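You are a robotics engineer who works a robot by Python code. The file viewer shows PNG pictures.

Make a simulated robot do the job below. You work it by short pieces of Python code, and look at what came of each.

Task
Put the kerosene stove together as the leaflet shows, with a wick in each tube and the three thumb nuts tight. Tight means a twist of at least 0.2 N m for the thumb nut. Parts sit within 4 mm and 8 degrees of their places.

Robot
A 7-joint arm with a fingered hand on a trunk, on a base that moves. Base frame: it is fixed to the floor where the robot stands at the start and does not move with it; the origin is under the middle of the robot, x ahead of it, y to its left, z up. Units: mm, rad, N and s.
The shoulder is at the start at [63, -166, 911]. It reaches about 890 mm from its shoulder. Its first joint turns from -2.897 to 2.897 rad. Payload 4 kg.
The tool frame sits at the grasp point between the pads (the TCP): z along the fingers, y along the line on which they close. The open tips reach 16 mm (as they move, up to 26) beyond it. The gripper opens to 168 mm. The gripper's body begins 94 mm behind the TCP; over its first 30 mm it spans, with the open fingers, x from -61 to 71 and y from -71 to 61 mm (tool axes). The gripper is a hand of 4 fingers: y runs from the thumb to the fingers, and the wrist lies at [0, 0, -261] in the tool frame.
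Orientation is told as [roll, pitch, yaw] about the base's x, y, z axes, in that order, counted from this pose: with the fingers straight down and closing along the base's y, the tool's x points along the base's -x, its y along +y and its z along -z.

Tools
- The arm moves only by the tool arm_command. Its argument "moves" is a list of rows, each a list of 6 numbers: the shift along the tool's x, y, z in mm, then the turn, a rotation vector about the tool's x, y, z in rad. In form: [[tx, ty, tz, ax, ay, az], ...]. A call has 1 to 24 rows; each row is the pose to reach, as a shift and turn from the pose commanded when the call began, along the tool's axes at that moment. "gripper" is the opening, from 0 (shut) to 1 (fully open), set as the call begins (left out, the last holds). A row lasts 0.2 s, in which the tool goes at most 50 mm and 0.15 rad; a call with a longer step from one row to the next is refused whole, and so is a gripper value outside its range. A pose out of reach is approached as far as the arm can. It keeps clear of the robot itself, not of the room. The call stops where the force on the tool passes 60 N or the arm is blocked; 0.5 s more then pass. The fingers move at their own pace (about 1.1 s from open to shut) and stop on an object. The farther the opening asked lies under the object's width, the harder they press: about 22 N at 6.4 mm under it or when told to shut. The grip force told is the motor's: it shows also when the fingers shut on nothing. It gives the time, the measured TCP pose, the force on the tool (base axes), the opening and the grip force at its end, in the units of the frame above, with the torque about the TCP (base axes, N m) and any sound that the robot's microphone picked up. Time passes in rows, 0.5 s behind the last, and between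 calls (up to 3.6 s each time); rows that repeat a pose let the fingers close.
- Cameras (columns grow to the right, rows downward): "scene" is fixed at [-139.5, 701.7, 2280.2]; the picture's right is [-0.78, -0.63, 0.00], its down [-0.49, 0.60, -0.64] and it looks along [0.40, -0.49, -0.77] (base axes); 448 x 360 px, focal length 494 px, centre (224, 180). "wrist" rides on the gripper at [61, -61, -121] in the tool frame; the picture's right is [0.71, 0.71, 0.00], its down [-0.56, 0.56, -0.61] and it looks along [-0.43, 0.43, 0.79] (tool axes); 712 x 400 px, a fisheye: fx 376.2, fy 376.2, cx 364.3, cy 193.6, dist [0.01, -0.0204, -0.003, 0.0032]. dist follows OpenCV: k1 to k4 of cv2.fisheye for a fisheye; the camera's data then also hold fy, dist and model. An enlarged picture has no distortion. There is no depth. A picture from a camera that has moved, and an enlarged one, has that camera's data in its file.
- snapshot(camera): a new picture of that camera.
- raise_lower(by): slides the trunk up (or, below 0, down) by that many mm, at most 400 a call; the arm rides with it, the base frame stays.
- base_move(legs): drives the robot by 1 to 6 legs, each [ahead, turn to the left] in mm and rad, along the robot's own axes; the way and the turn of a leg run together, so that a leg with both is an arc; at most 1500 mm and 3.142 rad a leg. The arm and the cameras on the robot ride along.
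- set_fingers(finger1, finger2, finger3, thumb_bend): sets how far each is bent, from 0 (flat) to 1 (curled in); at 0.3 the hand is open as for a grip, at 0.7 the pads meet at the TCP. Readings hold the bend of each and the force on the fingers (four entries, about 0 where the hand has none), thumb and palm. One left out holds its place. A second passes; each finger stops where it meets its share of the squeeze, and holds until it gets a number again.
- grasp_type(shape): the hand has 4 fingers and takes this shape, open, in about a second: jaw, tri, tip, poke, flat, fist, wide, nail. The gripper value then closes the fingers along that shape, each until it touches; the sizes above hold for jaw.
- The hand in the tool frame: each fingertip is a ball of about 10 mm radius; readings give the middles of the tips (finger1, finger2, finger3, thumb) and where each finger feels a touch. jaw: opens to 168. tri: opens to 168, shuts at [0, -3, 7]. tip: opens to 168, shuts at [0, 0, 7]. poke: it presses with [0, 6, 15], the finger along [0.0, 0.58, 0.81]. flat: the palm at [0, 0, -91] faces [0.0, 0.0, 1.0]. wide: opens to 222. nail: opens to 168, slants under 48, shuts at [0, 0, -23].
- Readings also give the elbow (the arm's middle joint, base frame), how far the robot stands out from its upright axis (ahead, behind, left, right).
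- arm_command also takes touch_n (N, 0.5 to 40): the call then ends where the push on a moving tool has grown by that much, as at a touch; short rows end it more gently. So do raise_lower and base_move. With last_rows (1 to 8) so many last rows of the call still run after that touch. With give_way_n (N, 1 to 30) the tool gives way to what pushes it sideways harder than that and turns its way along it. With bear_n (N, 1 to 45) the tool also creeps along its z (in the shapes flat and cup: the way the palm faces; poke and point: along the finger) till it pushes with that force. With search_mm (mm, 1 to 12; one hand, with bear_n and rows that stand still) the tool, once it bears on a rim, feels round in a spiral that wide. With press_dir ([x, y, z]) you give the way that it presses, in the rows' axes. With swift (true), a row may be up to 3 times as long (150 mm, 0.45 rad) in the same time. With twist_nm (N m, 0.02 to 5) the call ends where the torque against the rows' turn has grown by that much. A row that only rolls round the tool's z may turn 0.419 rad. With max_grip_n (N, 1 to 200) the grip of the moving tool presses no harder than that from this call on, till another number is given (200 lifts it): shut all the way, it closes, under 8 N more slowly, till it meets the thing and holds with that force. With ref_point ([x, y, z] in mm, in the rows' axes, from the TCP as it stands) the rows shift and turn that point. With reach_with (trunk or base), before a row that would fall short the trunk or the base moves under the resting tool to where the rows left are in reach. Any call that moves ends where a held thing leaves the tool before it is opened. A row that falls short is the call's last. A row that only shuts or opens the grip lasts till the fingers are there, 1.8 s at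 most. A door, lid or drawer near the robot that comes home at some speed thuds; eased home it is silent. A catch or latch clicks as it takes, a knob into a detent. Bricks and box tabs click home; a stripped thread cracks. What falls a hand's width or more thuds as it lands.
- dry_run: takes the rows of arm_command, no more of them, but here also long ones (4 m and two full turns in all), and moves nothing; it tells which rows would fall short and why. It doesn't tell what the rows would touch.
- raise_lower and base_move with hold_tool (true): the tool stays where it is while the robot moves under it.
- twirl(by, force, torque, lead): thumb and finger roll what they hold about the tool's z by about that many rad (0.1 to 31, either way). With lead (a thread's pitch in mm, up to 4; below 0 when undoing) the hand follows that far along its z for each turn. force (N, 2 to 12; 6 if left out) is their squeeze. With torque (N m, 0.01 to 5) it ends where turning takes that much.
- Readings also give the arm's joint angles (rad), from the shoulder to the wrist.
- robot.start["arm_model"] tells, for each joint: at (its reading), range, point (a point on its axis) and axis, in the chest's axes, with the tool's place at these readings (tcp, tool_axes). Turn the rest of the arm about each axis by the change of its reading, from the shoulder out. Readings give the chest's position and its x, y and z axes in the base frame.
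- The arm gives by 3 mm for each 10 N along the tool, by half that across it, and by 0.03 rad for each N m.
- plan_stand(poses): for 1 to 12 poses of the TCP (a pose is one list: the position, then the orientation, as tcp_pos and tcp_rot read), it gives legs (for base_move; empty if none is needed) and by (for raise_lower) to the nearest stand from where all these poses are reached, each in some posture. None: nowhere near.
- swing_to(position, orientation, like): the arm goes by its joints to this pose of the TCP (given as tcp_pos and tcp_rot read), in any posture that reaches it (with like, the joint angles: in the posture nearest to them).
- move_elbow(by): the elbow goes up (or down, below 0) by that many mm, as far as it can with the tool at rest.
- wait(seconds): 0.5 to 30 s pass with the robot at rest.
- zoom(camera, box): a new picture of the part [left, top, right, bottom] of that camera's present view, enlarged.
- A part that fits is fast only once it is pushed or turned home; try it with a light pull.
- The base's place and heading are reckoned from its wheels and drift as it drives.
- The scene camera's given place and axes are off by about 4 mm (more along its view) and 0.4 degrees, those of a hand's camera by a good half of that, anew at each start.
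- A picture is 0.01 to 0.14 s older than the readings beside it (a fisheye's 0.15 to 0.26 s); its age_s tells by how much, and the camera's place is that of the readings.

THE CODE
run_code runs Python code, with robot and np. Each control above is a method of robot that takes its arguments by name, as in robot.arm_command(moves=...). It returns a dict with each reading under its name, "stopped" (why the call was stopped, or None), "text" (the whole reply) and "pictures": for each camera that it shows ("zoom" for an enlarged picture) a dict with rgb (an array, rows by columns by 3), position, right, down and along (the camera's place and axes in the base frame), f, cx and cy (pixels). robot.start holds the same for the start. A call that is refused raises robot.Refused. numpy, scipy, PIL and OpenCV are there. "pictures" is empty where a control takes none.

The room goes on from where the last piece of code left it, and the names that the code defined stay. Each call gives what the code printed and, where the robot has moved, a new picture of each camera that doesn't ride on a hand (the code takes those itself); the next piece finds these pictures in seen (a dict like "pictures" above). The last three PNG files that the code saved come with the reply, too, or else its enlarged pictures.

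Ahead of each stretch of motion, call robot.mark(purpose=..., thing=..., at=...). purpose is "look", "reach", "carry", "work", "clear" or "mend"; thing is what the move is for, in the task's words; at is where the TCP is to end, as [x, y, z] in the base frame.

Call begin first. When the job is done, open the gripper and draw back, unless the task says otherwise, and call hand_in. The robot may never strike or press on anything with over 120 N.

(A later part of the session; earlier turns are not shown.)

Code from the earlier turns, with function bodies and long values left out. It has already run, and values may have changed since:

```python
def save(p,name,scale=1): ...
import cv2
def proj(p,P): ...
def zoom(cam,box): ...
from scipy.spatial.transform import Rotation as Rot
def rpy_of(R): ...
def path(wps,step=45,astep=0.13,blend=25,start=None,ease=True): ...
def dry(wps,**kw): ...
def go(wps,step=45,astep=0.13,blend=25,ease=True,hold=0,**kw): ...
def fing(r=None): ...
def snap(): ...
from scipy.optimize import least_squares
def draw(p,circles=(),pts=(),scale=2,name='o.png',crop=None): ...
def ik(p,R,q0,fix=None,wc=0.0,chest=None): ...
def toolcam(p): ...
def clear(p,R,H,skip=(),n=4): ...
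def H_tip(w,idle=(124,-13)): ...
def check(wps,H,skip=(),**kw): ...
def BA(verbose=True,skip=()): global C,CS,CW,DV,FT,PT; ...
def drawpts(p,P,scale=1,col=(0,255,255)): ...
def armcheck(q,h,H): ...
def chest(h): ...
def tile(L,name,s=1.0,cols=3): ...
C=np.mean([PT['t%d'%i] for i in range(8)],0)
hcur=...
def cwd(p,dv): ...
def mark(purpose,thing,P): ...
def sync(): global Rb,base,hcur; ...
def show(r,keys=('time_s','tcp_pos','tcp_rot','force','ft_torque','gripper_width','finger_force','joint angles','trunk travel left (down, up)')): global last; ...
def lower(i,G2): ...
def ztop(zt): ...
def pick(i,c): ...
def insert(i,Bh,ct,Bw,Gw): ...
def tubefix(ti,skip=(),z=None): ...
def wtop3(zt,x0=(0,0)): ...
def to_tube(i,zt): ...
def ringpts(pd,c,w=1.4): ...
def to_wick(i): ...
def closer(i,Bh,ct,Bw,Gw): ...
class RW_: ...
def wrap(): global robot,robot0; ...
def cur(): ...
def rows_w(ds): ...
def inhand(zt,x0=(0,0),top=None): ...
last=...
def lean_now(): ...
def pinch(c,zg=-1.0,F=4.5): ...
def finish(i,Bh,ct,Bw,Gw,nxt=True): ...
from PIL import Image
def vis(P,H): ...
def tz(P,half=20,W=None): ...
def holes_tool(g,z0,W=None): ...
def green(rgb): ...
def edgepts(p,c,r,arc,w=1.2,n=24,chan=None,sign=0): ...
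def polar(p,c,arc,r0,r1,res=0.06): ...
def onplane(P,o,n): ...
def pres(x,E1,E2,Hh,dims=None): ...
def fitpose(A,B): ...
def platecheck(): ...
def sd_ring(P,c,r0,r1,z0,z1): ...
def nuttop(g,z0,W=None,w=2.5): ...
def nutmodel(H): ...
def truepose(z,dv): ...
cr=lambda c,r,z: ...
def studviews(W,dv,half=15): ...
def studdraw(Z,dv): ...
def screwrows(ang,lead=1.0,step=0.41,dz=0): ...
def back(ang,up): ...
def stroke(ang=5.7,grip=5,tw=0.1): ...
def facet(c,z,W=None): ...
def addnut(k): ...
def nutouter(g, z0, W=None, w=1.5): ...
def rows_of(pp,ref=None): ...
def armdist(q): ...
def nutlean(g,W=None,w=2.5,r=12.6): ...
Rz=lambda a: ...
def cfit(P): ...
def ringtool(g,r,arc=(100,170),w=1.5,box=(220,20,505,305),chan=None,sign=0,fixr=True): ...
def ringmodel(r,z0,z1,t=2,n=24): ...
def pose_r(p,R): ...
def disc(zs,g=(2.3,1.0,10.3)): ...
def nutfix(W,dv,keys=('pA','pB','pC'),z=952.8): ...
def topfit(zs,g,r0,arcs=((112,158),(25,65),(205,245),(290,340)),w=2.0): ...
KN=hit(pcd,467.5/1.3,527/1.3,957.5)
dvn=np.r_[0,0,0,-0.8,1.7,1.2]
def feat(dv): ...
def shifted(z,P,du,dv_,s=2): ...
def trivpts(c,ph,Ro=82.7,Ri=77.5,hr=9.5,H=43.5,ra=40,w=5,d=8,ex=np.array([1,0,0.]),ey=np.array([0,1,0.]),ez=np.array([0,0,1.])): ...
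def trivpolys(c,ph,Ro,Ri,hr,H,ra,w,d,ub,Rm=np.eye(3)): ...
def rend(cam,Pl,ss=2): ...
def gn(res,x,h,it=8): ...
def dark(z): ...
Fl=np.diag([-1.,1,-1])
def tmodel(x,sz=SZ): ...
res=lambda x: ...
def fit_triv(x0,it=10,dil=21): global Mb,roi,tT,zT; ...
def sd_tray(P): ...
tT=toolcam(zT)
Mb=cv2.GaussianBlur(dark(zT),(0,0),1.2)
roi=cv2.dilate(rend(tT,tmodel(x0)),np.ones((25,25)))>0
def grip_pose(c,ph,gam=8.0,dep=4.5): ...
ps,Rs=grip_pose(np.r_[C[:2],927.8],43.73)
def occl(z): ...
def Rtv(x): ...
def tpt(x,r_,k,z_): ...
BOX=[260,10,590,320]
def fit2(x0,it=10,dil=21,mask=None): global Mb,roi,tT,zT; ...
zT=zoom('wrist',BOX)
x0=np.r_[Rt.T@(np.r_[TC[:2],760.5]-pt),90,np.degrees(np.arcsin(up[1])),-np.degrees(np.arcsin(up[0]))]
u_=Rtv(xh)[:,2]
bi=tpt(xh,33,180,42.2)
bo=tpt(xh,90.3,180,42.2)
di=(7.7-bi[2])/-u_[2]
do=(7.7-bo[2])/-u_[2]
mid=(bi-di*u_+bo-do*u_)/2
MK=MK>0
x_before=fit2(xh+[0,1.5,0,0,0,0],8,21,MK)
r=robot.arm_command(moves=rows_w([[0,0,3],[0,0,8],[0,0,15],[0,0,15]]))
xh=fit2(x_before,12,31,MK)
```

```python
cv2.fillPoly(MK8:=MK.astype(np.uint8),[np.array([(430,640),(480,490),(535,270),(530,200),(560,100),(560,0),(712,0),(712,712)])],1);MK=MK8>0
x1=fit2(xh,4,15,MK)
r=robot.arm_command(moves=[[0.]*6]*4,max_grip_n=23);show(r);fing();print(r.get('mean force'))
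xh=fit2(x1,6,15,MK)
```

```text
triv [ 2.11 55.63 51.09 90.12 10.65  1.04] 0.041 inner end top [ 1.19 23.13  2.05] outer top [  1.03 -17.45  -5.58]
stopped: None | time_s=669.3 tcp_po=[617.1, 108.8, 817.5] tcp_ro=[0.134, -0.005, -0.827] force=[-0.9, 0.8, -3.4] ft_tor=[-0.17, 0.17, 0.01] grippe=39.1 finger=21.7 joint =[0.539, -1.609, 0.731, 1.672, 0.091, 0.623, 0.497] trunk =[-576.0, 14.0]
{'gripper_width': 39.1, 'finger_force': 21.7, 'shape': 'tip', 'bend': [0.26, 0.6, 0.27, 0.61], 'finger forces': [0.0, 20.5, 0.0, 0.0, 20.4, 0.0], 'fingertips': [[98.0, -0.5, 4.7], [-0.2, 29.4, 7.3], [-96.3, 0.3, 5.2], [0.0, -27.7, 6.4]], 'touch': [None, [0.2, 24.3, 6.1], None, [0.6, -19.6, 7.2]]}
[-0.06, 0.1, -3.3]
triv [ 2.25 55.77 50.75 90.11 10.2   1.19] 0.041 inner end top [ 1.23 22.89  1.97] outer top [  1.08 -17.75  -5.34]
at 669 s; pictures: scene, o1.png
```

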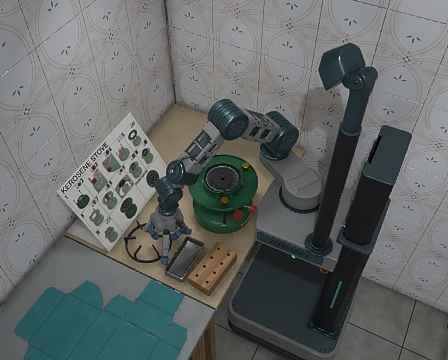

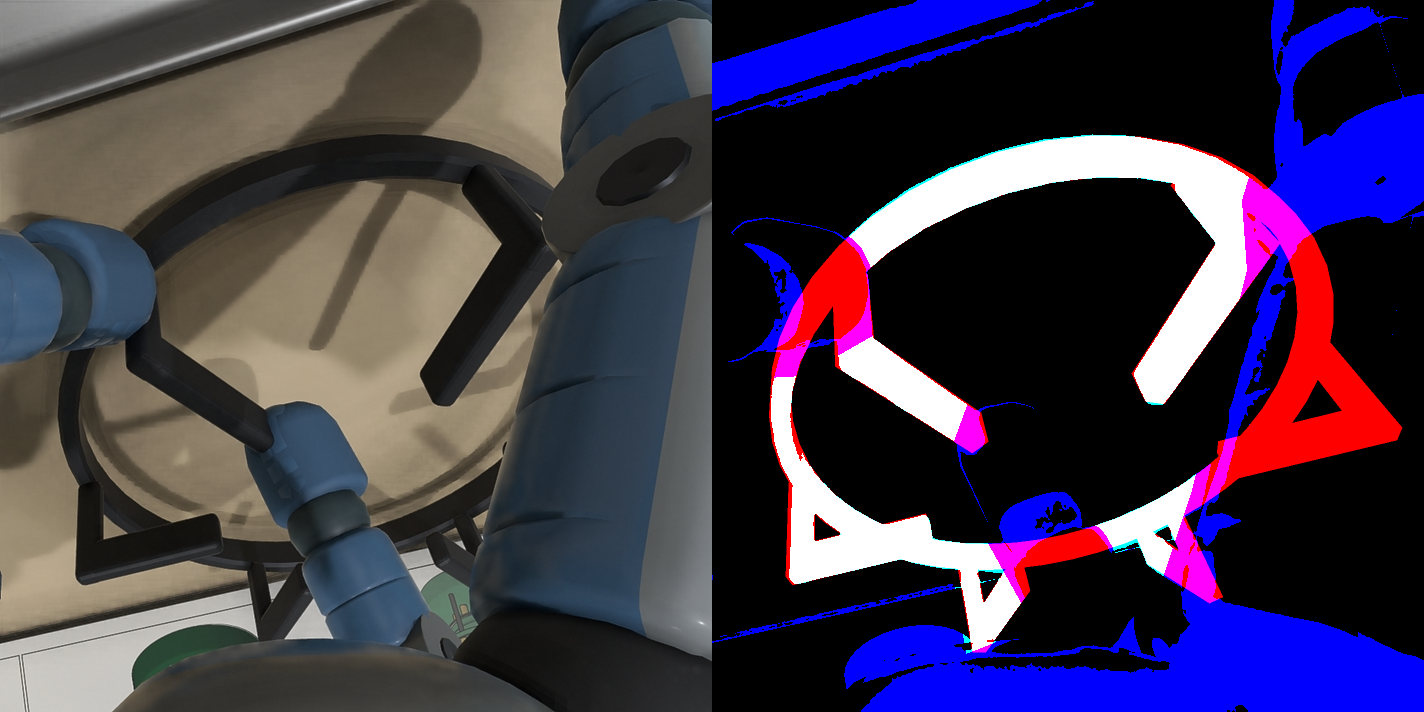

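```python
wrap();sync();p,R=cur()
xh=0.5*(xh+np.array([2.2,55.65,50.9,90.12,10.45,1.1]))
def triv_target(x,zbase,c=C):
    Rd=Rot.from_euler('z',np.radians(43.73-x[3])).as_matrix()@Rtv(x).T
    return np.r_[c[:2],zbase]-Rd@x[:3],Rd
Ps,Rs=triv_target(xh,927.8);print(Ps,rpy_of(Rs))
ring=np.array([[*tpt(xh,80,k,4),4.5] for k in range(0,360,8)]+[[*tpt(xh,r_,k,37),5] for k in range(0,360,60) for r_ in(44,56,68,79)])
HT_=np.vstack([H_tip(42,(97,5)),ring])
off=np.array([-1.2,1.6,1.3])
T1=Ps-off+[0,0,32]
wps=[(p+[0,0,70],R),(np.r_[p[:2]+[-18,-45],1016],Rs),(np.r_[T1[:2],1016],Rs),(T1,Rs)]
check(wps,HT_,blend=25)
dry(wps+[(Ps-off-[0,0,3],Rs)],blend=25,step=30)
print(clear(Ps,Rs,H_tip(42,(97,5)),n=6),clear(Ps,Rs,H_tip(54),n=6))
q=np.array(last['joint angles'])
for pp,RR in path(wps+[(Ps-off,Rs)],step=50):
    q,e=ik(pp,RR,q,chest=chest(hcur));print(pp.round(0),q.round(2),round(e,1),armcheck(q,hcur,HT_))
```

```text
tracker reset
[ 514.43 -180.58  967.85] [ 0.18 -0.02 -0.81]
[('NpB', (5.8, [516.0, -182.0, 999.0])), ('table', (15.9, [620.0, 107.0, 824.0])), ('sleeveI', (16.4, [542.0, -108.0, 1016.0])), ('NpA', (17.3, [519.0, -174.0, 1012.0])), ('drumS', (23.4, [565.0, -42.0, 1016.0]))]
18 rows every row is in reach

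[(7.2, 'sleeveO'), (10.2, 'sleeveI'), (11.8, 'drumS'), (16.7, 'plate'), (24.3, 'NpB'), (36.3, 'postB')] [(7.1, 'sleeveI'), (8.4, 'sleeveO'), (15.9, 'plate'), (17.5, 'drumS'), (25.5, 'NpB'), (37.2, 'postB')]
[620. 107. 845.] [ 0.54 -1.61  0.67  1.67  0.1   0.69  0.49] 0.0 {'room': 36, 'things': 34, 'self': 194}
[619. 103. 895.] [ 0.55 -1.62  0.55  1.67  0.11  0.8   0.47] 0.0 {'room': 86, 'things': 35, 'self': 204}
[613.  88. 942.] [ 0.57 -1.67  0.42  1.7   0.15  0.89  0.45] 0.0 {'room': 135, 'things': 39, 'self': 197}
[606.  72. 988.] [ 0.59 -1.71  0.3   1.71  0.2   0.99  0.41] 0.0 {'room': 176, 'things': 41, 'self': 200}
[ 593.   37. 1016.] [ 0.65 -1.79  0.16  1.79  0.23  1.04  0.39] 0.0 {'room': 176, 'things': 47, 'self': 193}
[ 577.  -10. 1016.] [ 0.75 -1.89  0.04  1.94  0.22  1.01  0.41] 0.0 {'room': 176, 'things': 37, 'self': 172}
[ 560.  -57. 1016.] [ 0.84 -1.99 -0.09  2.09  0.22  1.    0.42] 0.0 {'room': 174, 'things': 23, 'self': 144}
[ 543. -104. 1016.] [ 0.93 -2.08 -0.23  2.22  0.22  1.    0.42] 0.0 {'room': 145, 'things': 16, 'self': 116}
[ 527. -151. 1016.] [ 1.03 -2.17 -0.37  2.34  0.23  1.02  0.41] 0.0 {'room': 101, 'things': 21, 'self': 98}
[ 516. -182.  989.] [ 1.09 -2.22 -0.44  2.49  0.2   0.94  0.42] 0.0 {'room': 82, 'things': 1, 'self': 66}
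[ 516. -182.  967.] [ 1.09 -2.21 -0.4   2.55  0.17  0.85  0.44] 0.0 {'room': 91, 'things': -2, 'self': 50}
at 669 s; pictures: scene
```

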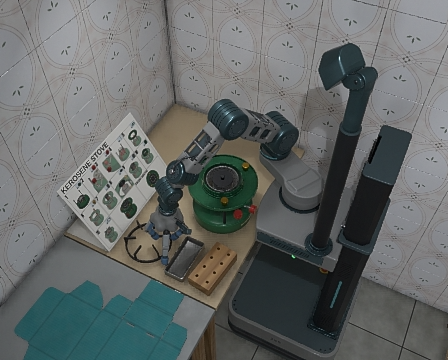

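```python
mark('carry','pan support',Ps-off)
r=go(wps,step=28,blend=25,hold=1);fing();print(r['elbow'])
W=snap();save(W,'o2.png',1.5)
x2=fit2(xh,1,11,MK)
```

```text
stopped: None | time_s=673.4 tcp_po=[512.7, -181.9, 996.9] tcp_ro=[0.18, -0.013, -0.811] force=[-0.1, -0.7, -2.7] ft_tor=[-0.14, 0.19, -0.02] grippe=39.8 finger=22.3 joint =[1.121, -2.225, -0.436, 2.454, 0.194, 0.972, 0.401] trunk =[-576.0, 14.0]
{'gripper_width': 39.8, 'finger_force': 22.3, 'shape': 'tip', 'bend': [0.27, 0.61, 0.27, 0.61], 'finger forces': [0.0, 21.3, 0.1, 0.0, 21.4, 0.1], 'fingertips': [[98.0, -0.5, 4.7], [-0.3, 28.7, 6.8], [-96.3, 0.3, 5.2], [0.0, -27.7, 6.4]], 'touch': [None, [-0.1, 22.6, 5.5], None, [-0.7, -21.3, 7.6]]}
[398.6, -468.8, 1345.6]
triv [ 2.9  55.68 51.96 90.44 10.37  2.21] 0.217 inner end top [ 0.82 22.94  3.12] outer top [  0.36 -17.69  -4.3 ]
at 673 s; pictures: scene, o2.png, o1.png
```

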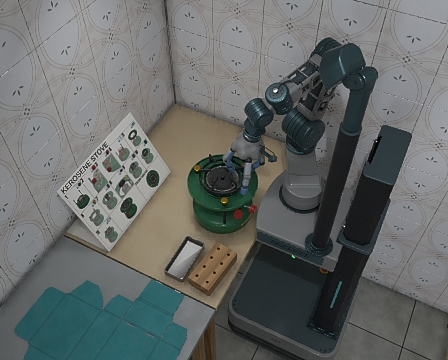

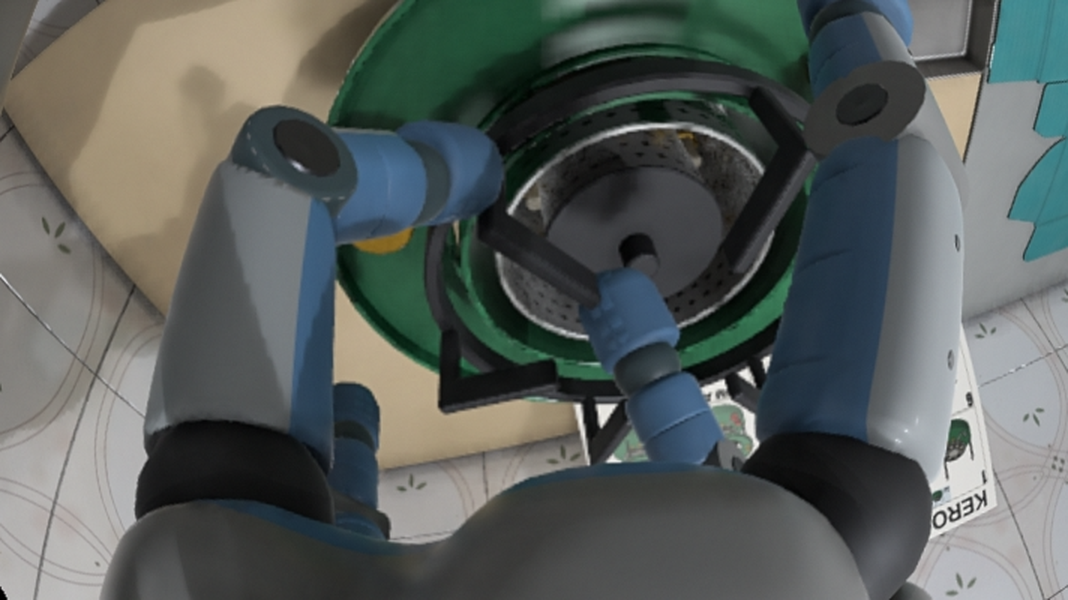

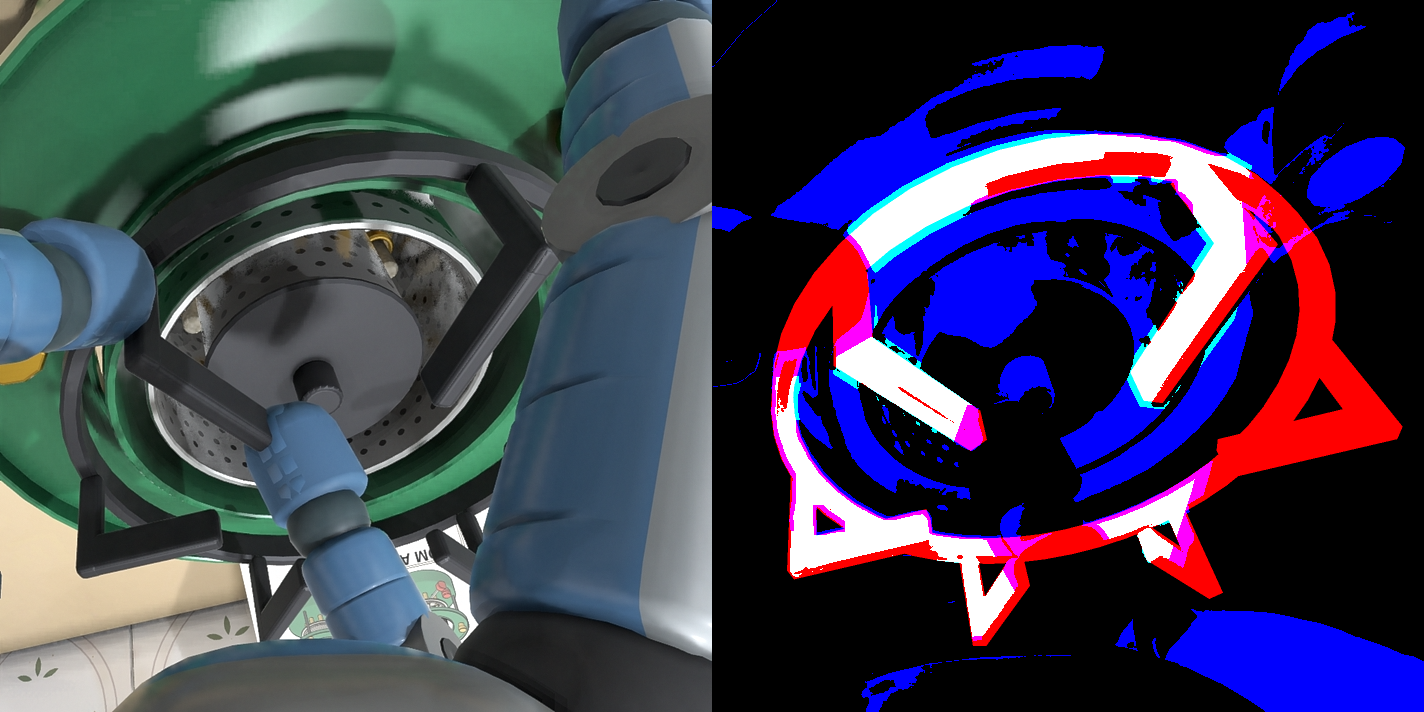

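```python
def dark3(z):
    im=cv2.GaussianBlur(z['rgb'].astype(np.float32),(0,0),0.7);R_,G_,B_=im[...,0],im[...,1],im[...,2]
    return ((G_-0.5*(R_+B_)<3.5)&(R_-B_<9)&(B_-R_<16)&(R_<125)).astype(np.float32)
def stove_overlay(z,dv):
    return draw(cwd(z,dv),[(np.r_[C[:2],947.3],56.1),(np.array([560.26,-137.75,943.5]),36.7),(np.r_[C[0]-0.75,C[1],933.5],76),(np.r_[C[0]-0.75,C[1],937],125),(np.r_[PT['pB'][:2],953.2],12.7),(KN,7)],[],2,None)
Image.fromarray(stove_overlay(zT,dvn)).save('o1.png')
def fit3(x0,dv,it=8,dil=17):
    global tT,Mb,roi
    tT=toolcam(zT);M=dark3(zT);Mb=cv2.GaussianBlur(M,(0,0),1.2);x=np.array(x0,float)
    a=np.linspace(0,2*np.pi,60);inner=np.zeros(M.shape,np.uint8)
    cv2.fillPoly(inner,[cv2.convexHull(np.vstack([proj(cwd(zT,dv),np.stack([C[0]+67*np.cos(a),C[1]+67*np.sin(a),0*a+952],1))]).astype(np.int32))],1)
    for d_,i_ in((dil,it),(9,4)):
        roi=(cv2.dilate(rend(tT,tmodel(x)),np.ones((d_,d_)))>0)&~occl(zT)&~MK&(inner==0)
        x=gn(res,x,np.ones(6)*0.25,i_)
    print('triv',x,round(float(np.abs(res(x)).mean()),3),'inner end top',tpt(x,41,180,42.2),'outer top',tpt(x,82.3,180,42.2))
    rr_=rend(tT,tmodel(x));tile([drawpts(tT,np.array([tpt(x,r_,k,z_) for k in range(0,360,60) for r_,z_ in((41,42.2),(82.3,42.2),(41,32.7))]+[tpt(x,r_,k,z_) for k in range(0,360,5) for r_,z_ in((83,0),(77.3,8))])),(np.stack([rr_,M*roi,M],-1)*255).astype(np.uint8)],'o2.png',1.0,2);return x
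x2=fit3(xh,dvn)
```

```text
triv [ 2.58 55.99 51.89 90.76  9.67  2.66] 0.064 inner end top [-0.07 22.65  3.48] outer top [ -0.78 -18.06  -3.42]
at 673 s; pictures: o1.png, o2.png
```

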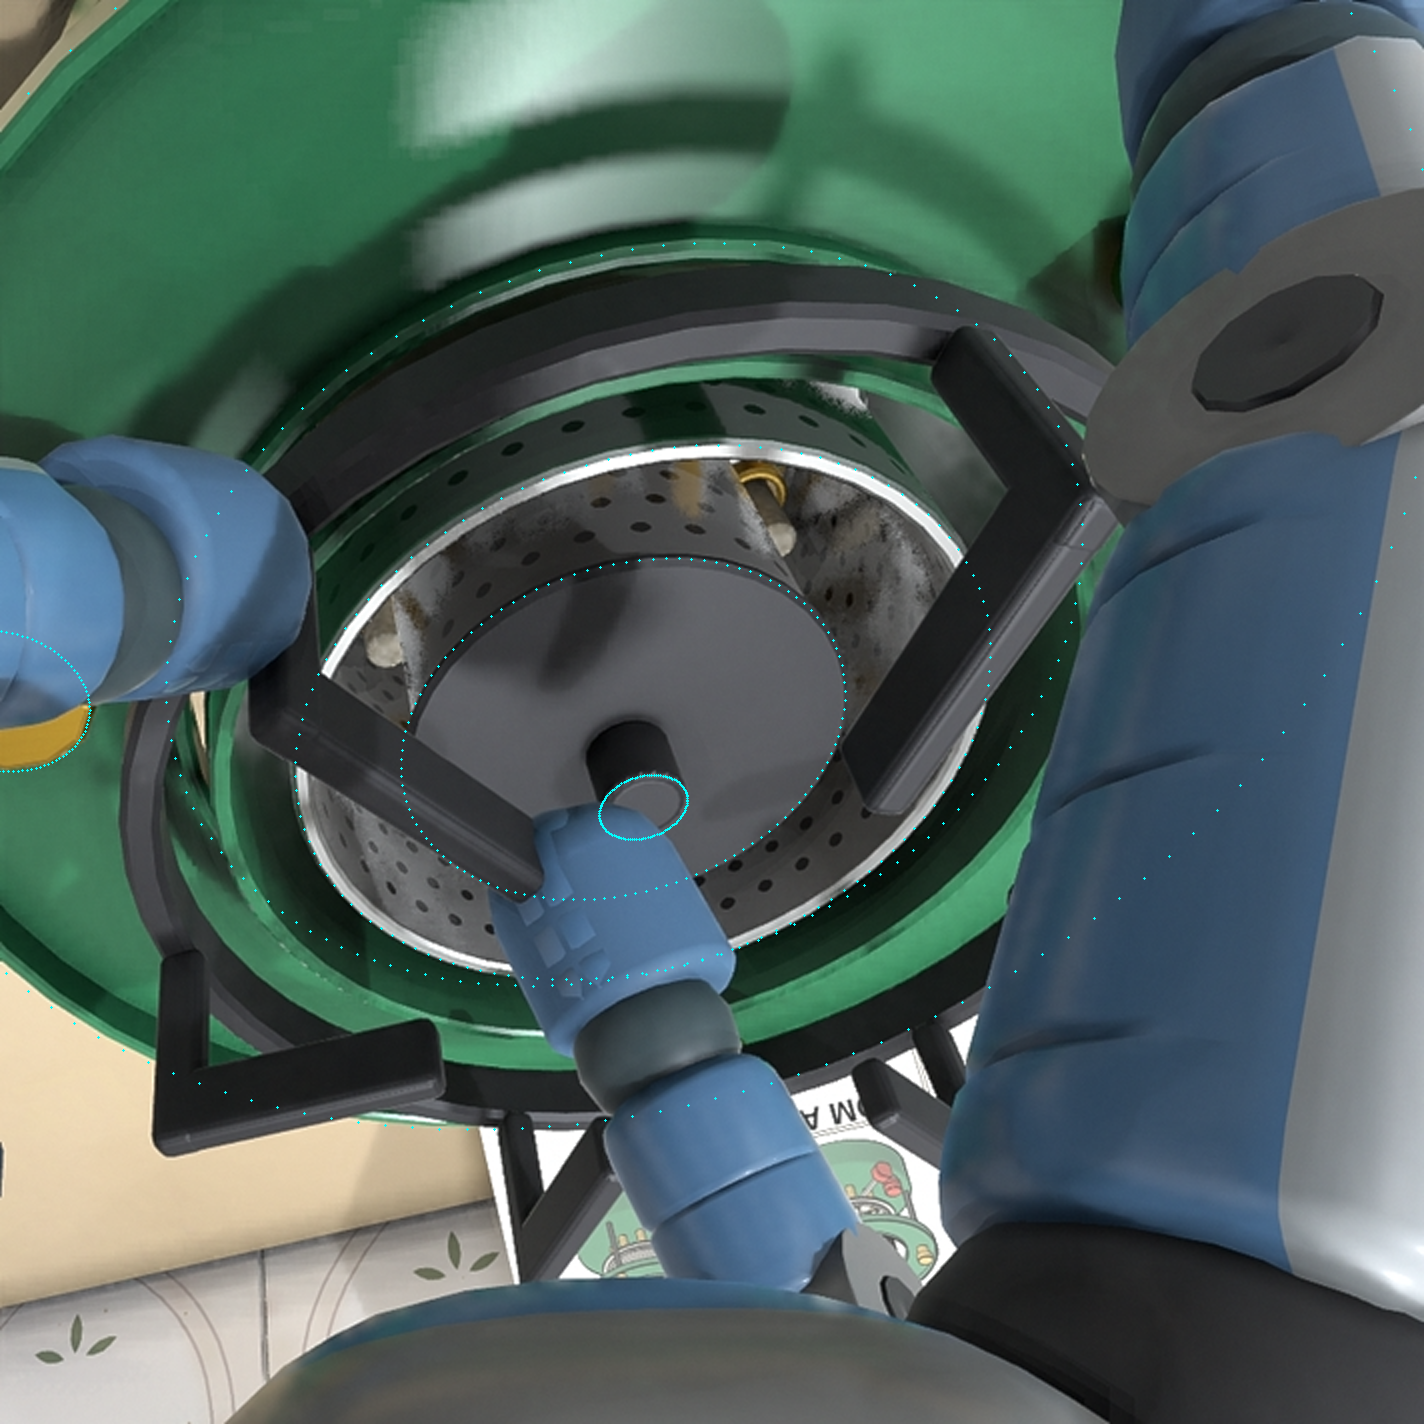

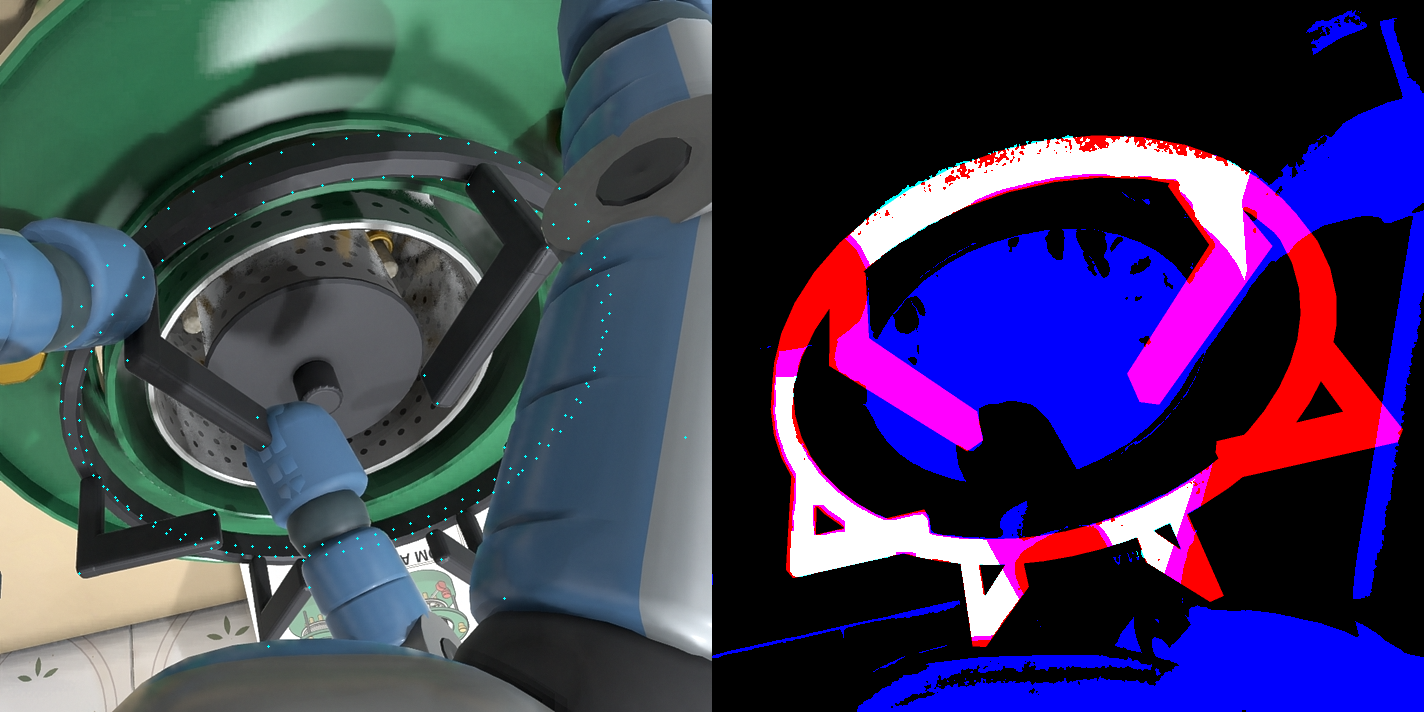

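```python
def stove_resect(z,dv0):
    c_=cwd(z,dv0)
    Ed=np.vstack([edgepts(c_,[560.26,-137.75,943.5],36.7,a,1.6,20) for a in((20,110),)])
    Es=np.vstack([edgepts(c_,np.r_[C[:2],947.3],56.1,a,2.2,20,chan=(1,0,1),sign=-1) for a in((20,95),(255,315),(130,200))])
    out=[]
    for E,c0,r0 in((Ed,[560.26,-137.75],36.7),(Es,C[:2],56.1)):
        s=least_squares(lambda x:np.linalg.norm(E[:,:2]-c0-x,axis=1)-r0,[0,0],loss='cauchy',f_scale=0.2);out.append(s.x);print(len(E),s.x,np.median(np.abs(s.fun)).round(2))
    return out,np.vstack([Ed,Es])
o,E=stove_resect(zT,dvn)
dv2=dvn.copy();dv2[3:5]-=o[1]
im=stove_overlay(zT,dv2)
for u in proj(cwd(zT,dvn),E)*2-0.5:cv2.circle(im,(int(u[0]),int(u[1])),2,(255,0,255),-1)
Image.fromarray(im).save('o1.png')
# the support can only roll about the pinch line: fit that from its corner points
def rolled(x,a,b=0):
    Rr=Rot.from_rotvec(np.radians([b,a,0])).as_matrix();c=np.array([1.3,1.0,7.7]);rv=Rot.from_matrix(Rr@Rtv(x)@Fl.T).as_rotvec(degrees=True)
    return np.r_[c+Rr@(x[:3]-c),x[3]-rv[2],rv[0],rv[1]]
res2=lambda y:res(rolled(xh,y[0],y[1]))
y=gn(res2,np.array([1.,0]),np.ones(2)*0.25);x2=rolled(xh,*y);print(y,x2,np.abs(res2(y)).mean())
pt,Rt=truepose(zT,dv2);cw_=pt+Rt@x2[:3];upw=Rt@Rtv(x2)[:,2];e0=Rt@(tpt(x2,1,0,0)-x2[:3]);print('ring',cw_,cw_[:2]-C[:2],'up',upw*57.3,'phase',np.degrees(np.arctan2(e0[1],e0[0])))
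Image.fromarray(drawpts(tT,np.array([tpt(x2,r_,k,z_) for k in range(0,360,60) for r_,z_ in((41,42.2),(82.3,42.2),(41,32.7))]+[tpt(x2,r_,k,z_) for k in range(0,360,3) for r_,z_ in((83,0),(77.3,8))]),2)).save('o2.png')
```

```text
20 [0.48 0.1 ] 0.13
60 [0.1  0.11] 0.05
[1.65 0.16] [ 3.47 55.59 50.93 90.26 10.48  2.8 ] 0.07887849
ring [ 558.23 -134.64  958.05] [-1.56  0.89] up [ 1.42 -1.16 57.27] phase 43.810184143960605
at 673 s; pictures: o1.png, o2.png
```

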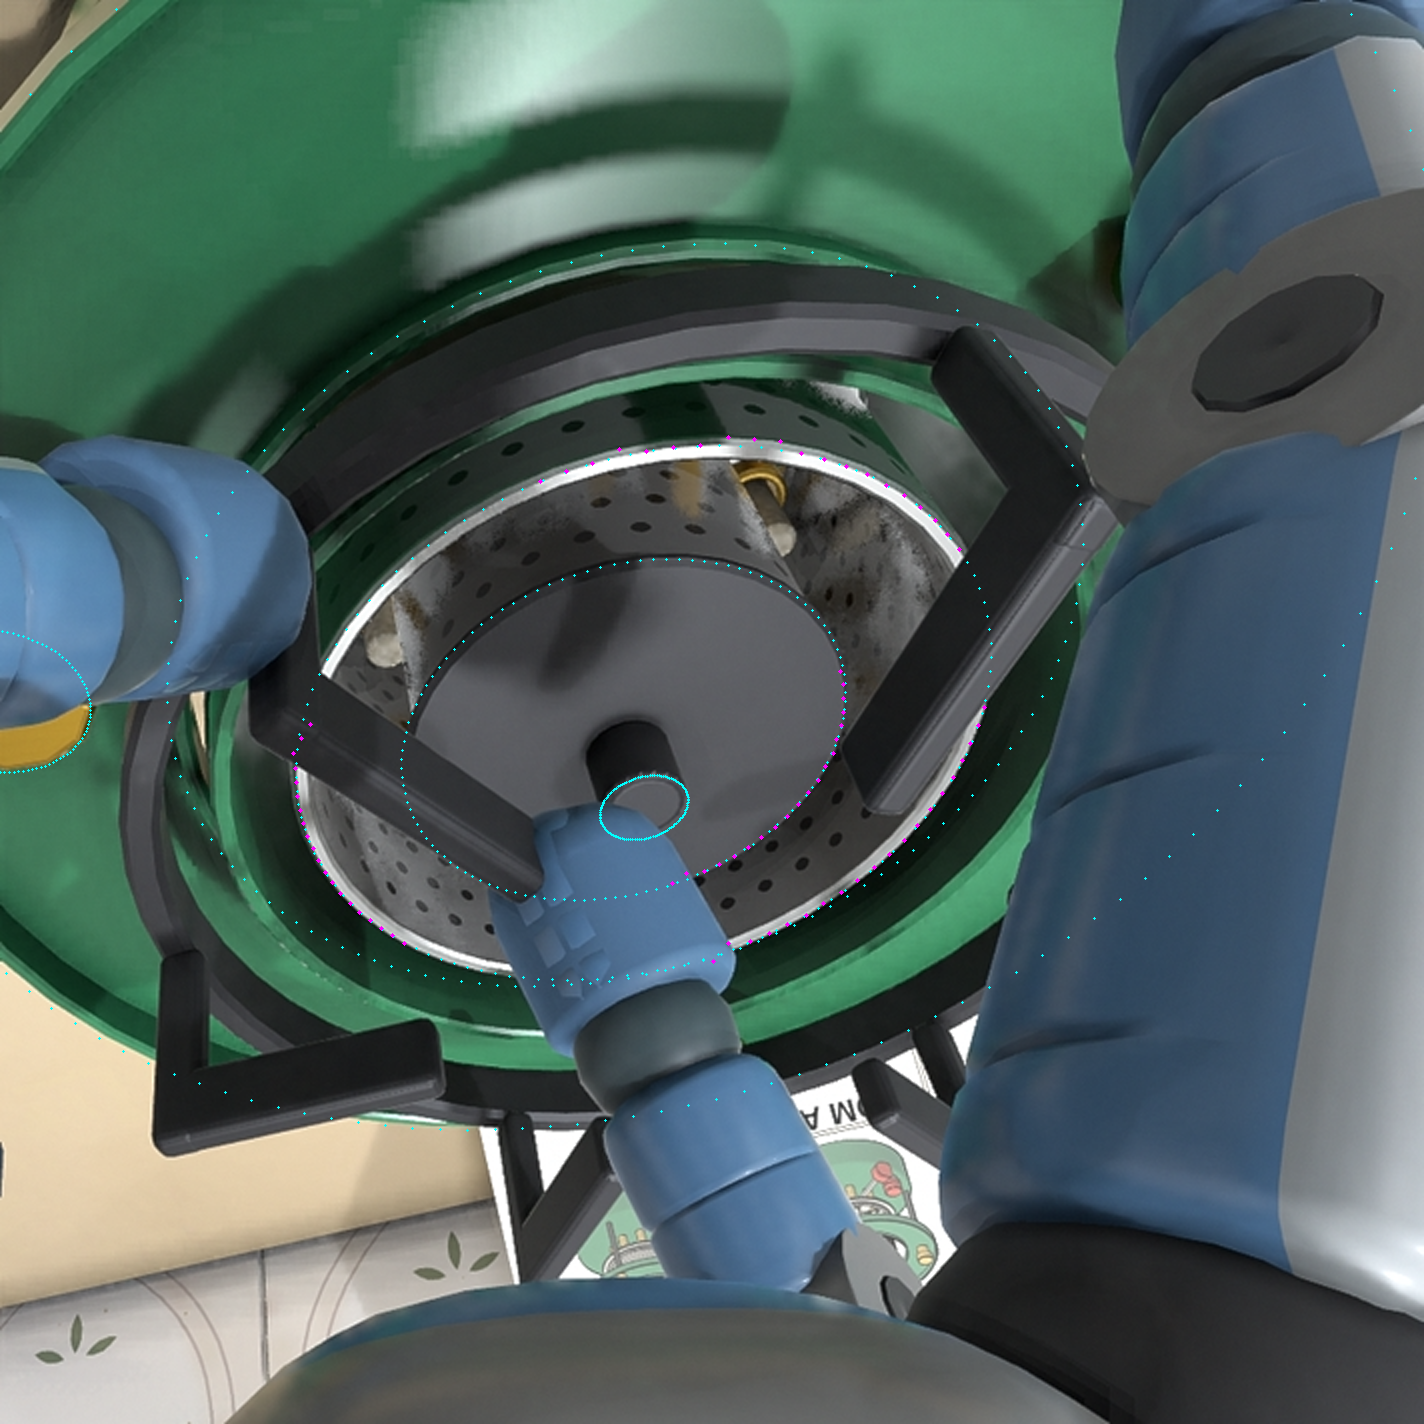

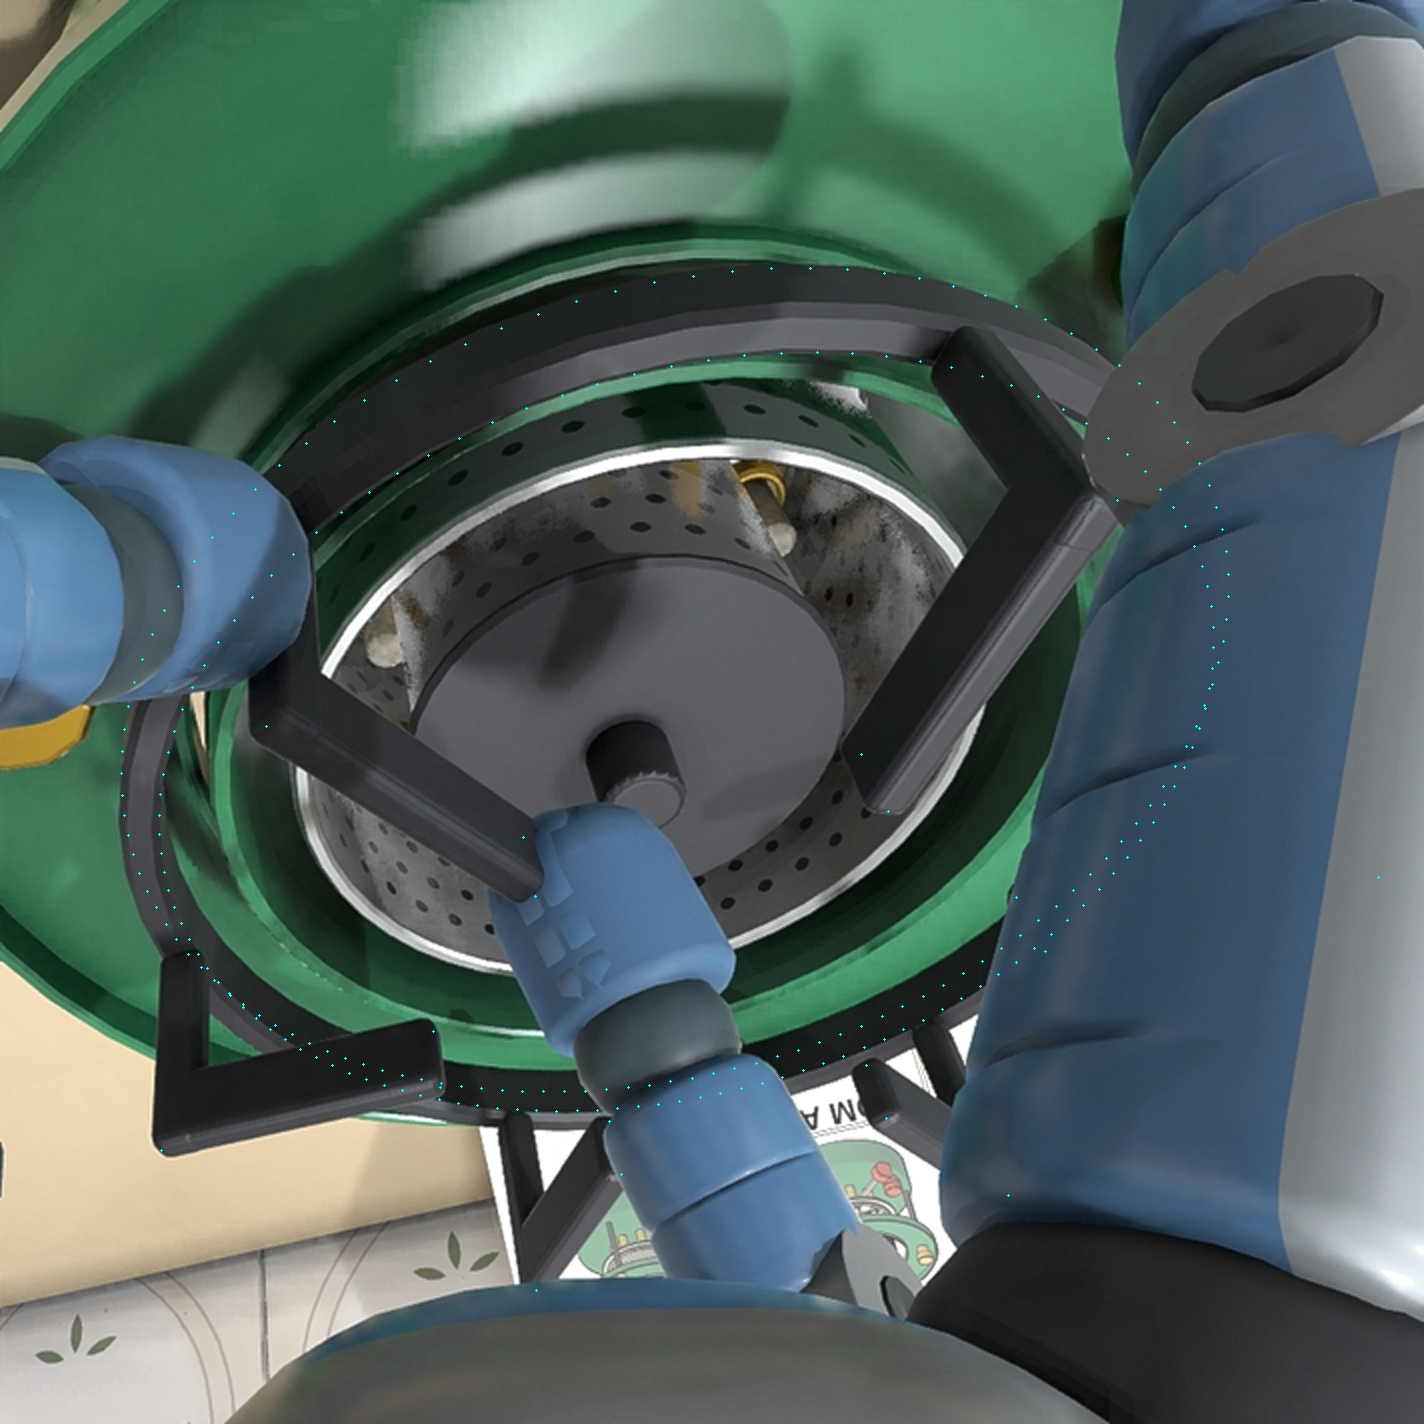

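```python
wrap()
c=np.array([0.8,-0.9,0])
r=robot.arm_command(moves=rows_w([c*0.7+[0,0,-3]]+[c+[0,0,-d] for d in (7,11.5,15.5,19,19)]),touch_n=2.5);show(r);fing();print(r['text'].split('\n')[-1])
def state(dv0=dvn):
    global zT,tT,Mb,roi,x2,dv2
    zT=zoom('wrist',BOX);tT=toolcam(zT);o,E=stove_resect(zT,dv0);dv2=dv0.copy();dv2[3:5]-=o[1];o,E=stove_resect(zT,dv2);dv2[3:5]-=o[1]
    M=dark3(zT);Mb=cv2.GaussianBlur(M,(0,0),1.2);a=np.linspace(0,2*np.pi,60);inner=np.zeros(M.shape,np.uint8)
    cv2.fillPoly(inner,[cv2.convexHull(proj(cwd(zT,dv2),np.stack([C[0]+67*np.cos(a),C[1]+67*np.sin(a),0*a+952],1)).astype(np.int32))],1)
    roi=(cv2.dilate(rend(tT,tmodel(x2)),np.ones((15,15)))>0)&~occl(zT)&~MK&(inner==0)
    y=gn(res2,np.array([1.5,0]),np.ones(2)*0.25);x2=rolled(xh,*y);print(y,x2,np.abs(res2(y)).mean())
    pt,Rt=truepose(zT,dv2);cw_=pt+Rt@x2[:3];upw=Rt@Rtv(x2)[:,2];print('ring',cw_,cw_[:2]-C[:2],'up',upw*57.3,'dv',dv2[3:])
    Image.fromarray(stove_overlay(zT,dv2)).save('o1.png')
    Image.fromarray(drawpts(tT,np.array([tpt(x2,r_,k,z_) for k in range(0,360,60) for r_,z_ in((41,42.2),(82.3,42.2),(41,32.7))]+[tpt(x2,r_,k,z_) for k in range(0,360,3) for r_,z_ in((83,0),(77.3,8))]),2)).save('o2.png')
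state()
```

```text
stopped: None | time_s=675.2 tcp_po=[513.9, -180.8, 978.6] tcp_ro=[0.178, -0.014, -0.811] force=[-1.2, 0.0, -3.6] ft_tor=[-0.19, 0.13, -0.01] grippe=39.8 finger=21.9 joint =[1.148, -2.218, -0.384, 2.487, 0.164, 0.885, 0.401] trunk =[-576.0, 14.0]
{'gripper_width': 39.8, 'finger_force': 21.9, 'shape': 'tip', 'bend': [0.27, 0.61, 0.27, 0.61], 'finger forces': [0.1, 21.8, 0.0, 0.1, 21.9, 0.0], 'fingertips': [[98.0, -0.5, 4.7], [0.1, 28.6, 6.5], [-96.3, 0.3, 5.2], [0.0, -27.7, 6.4]], 'touch': [None, [0.1, 22.5, 5.4], None, [-0.2, -21.2, 7.4]]}
stops so far: 2
8 [-0.54  1.18] 0.47
51 [-0.42 -0.31] 0.94
15 [-0.64  1.3 ] 0.64
48 [ 0.   -0.03] 0.68
[1.19 0.23] [ 3.13 55.54 51.02 90.22 10.55  2.34] 0.197682
ring [ 560.12 -135.64  940.98] [ 0.33 -0.1 ] up [ 1.19 -0.78 57.28] dv [-0.38  2.04  1.2 ]
at 675 s; pictures: scene, o1.png, o2.png
```

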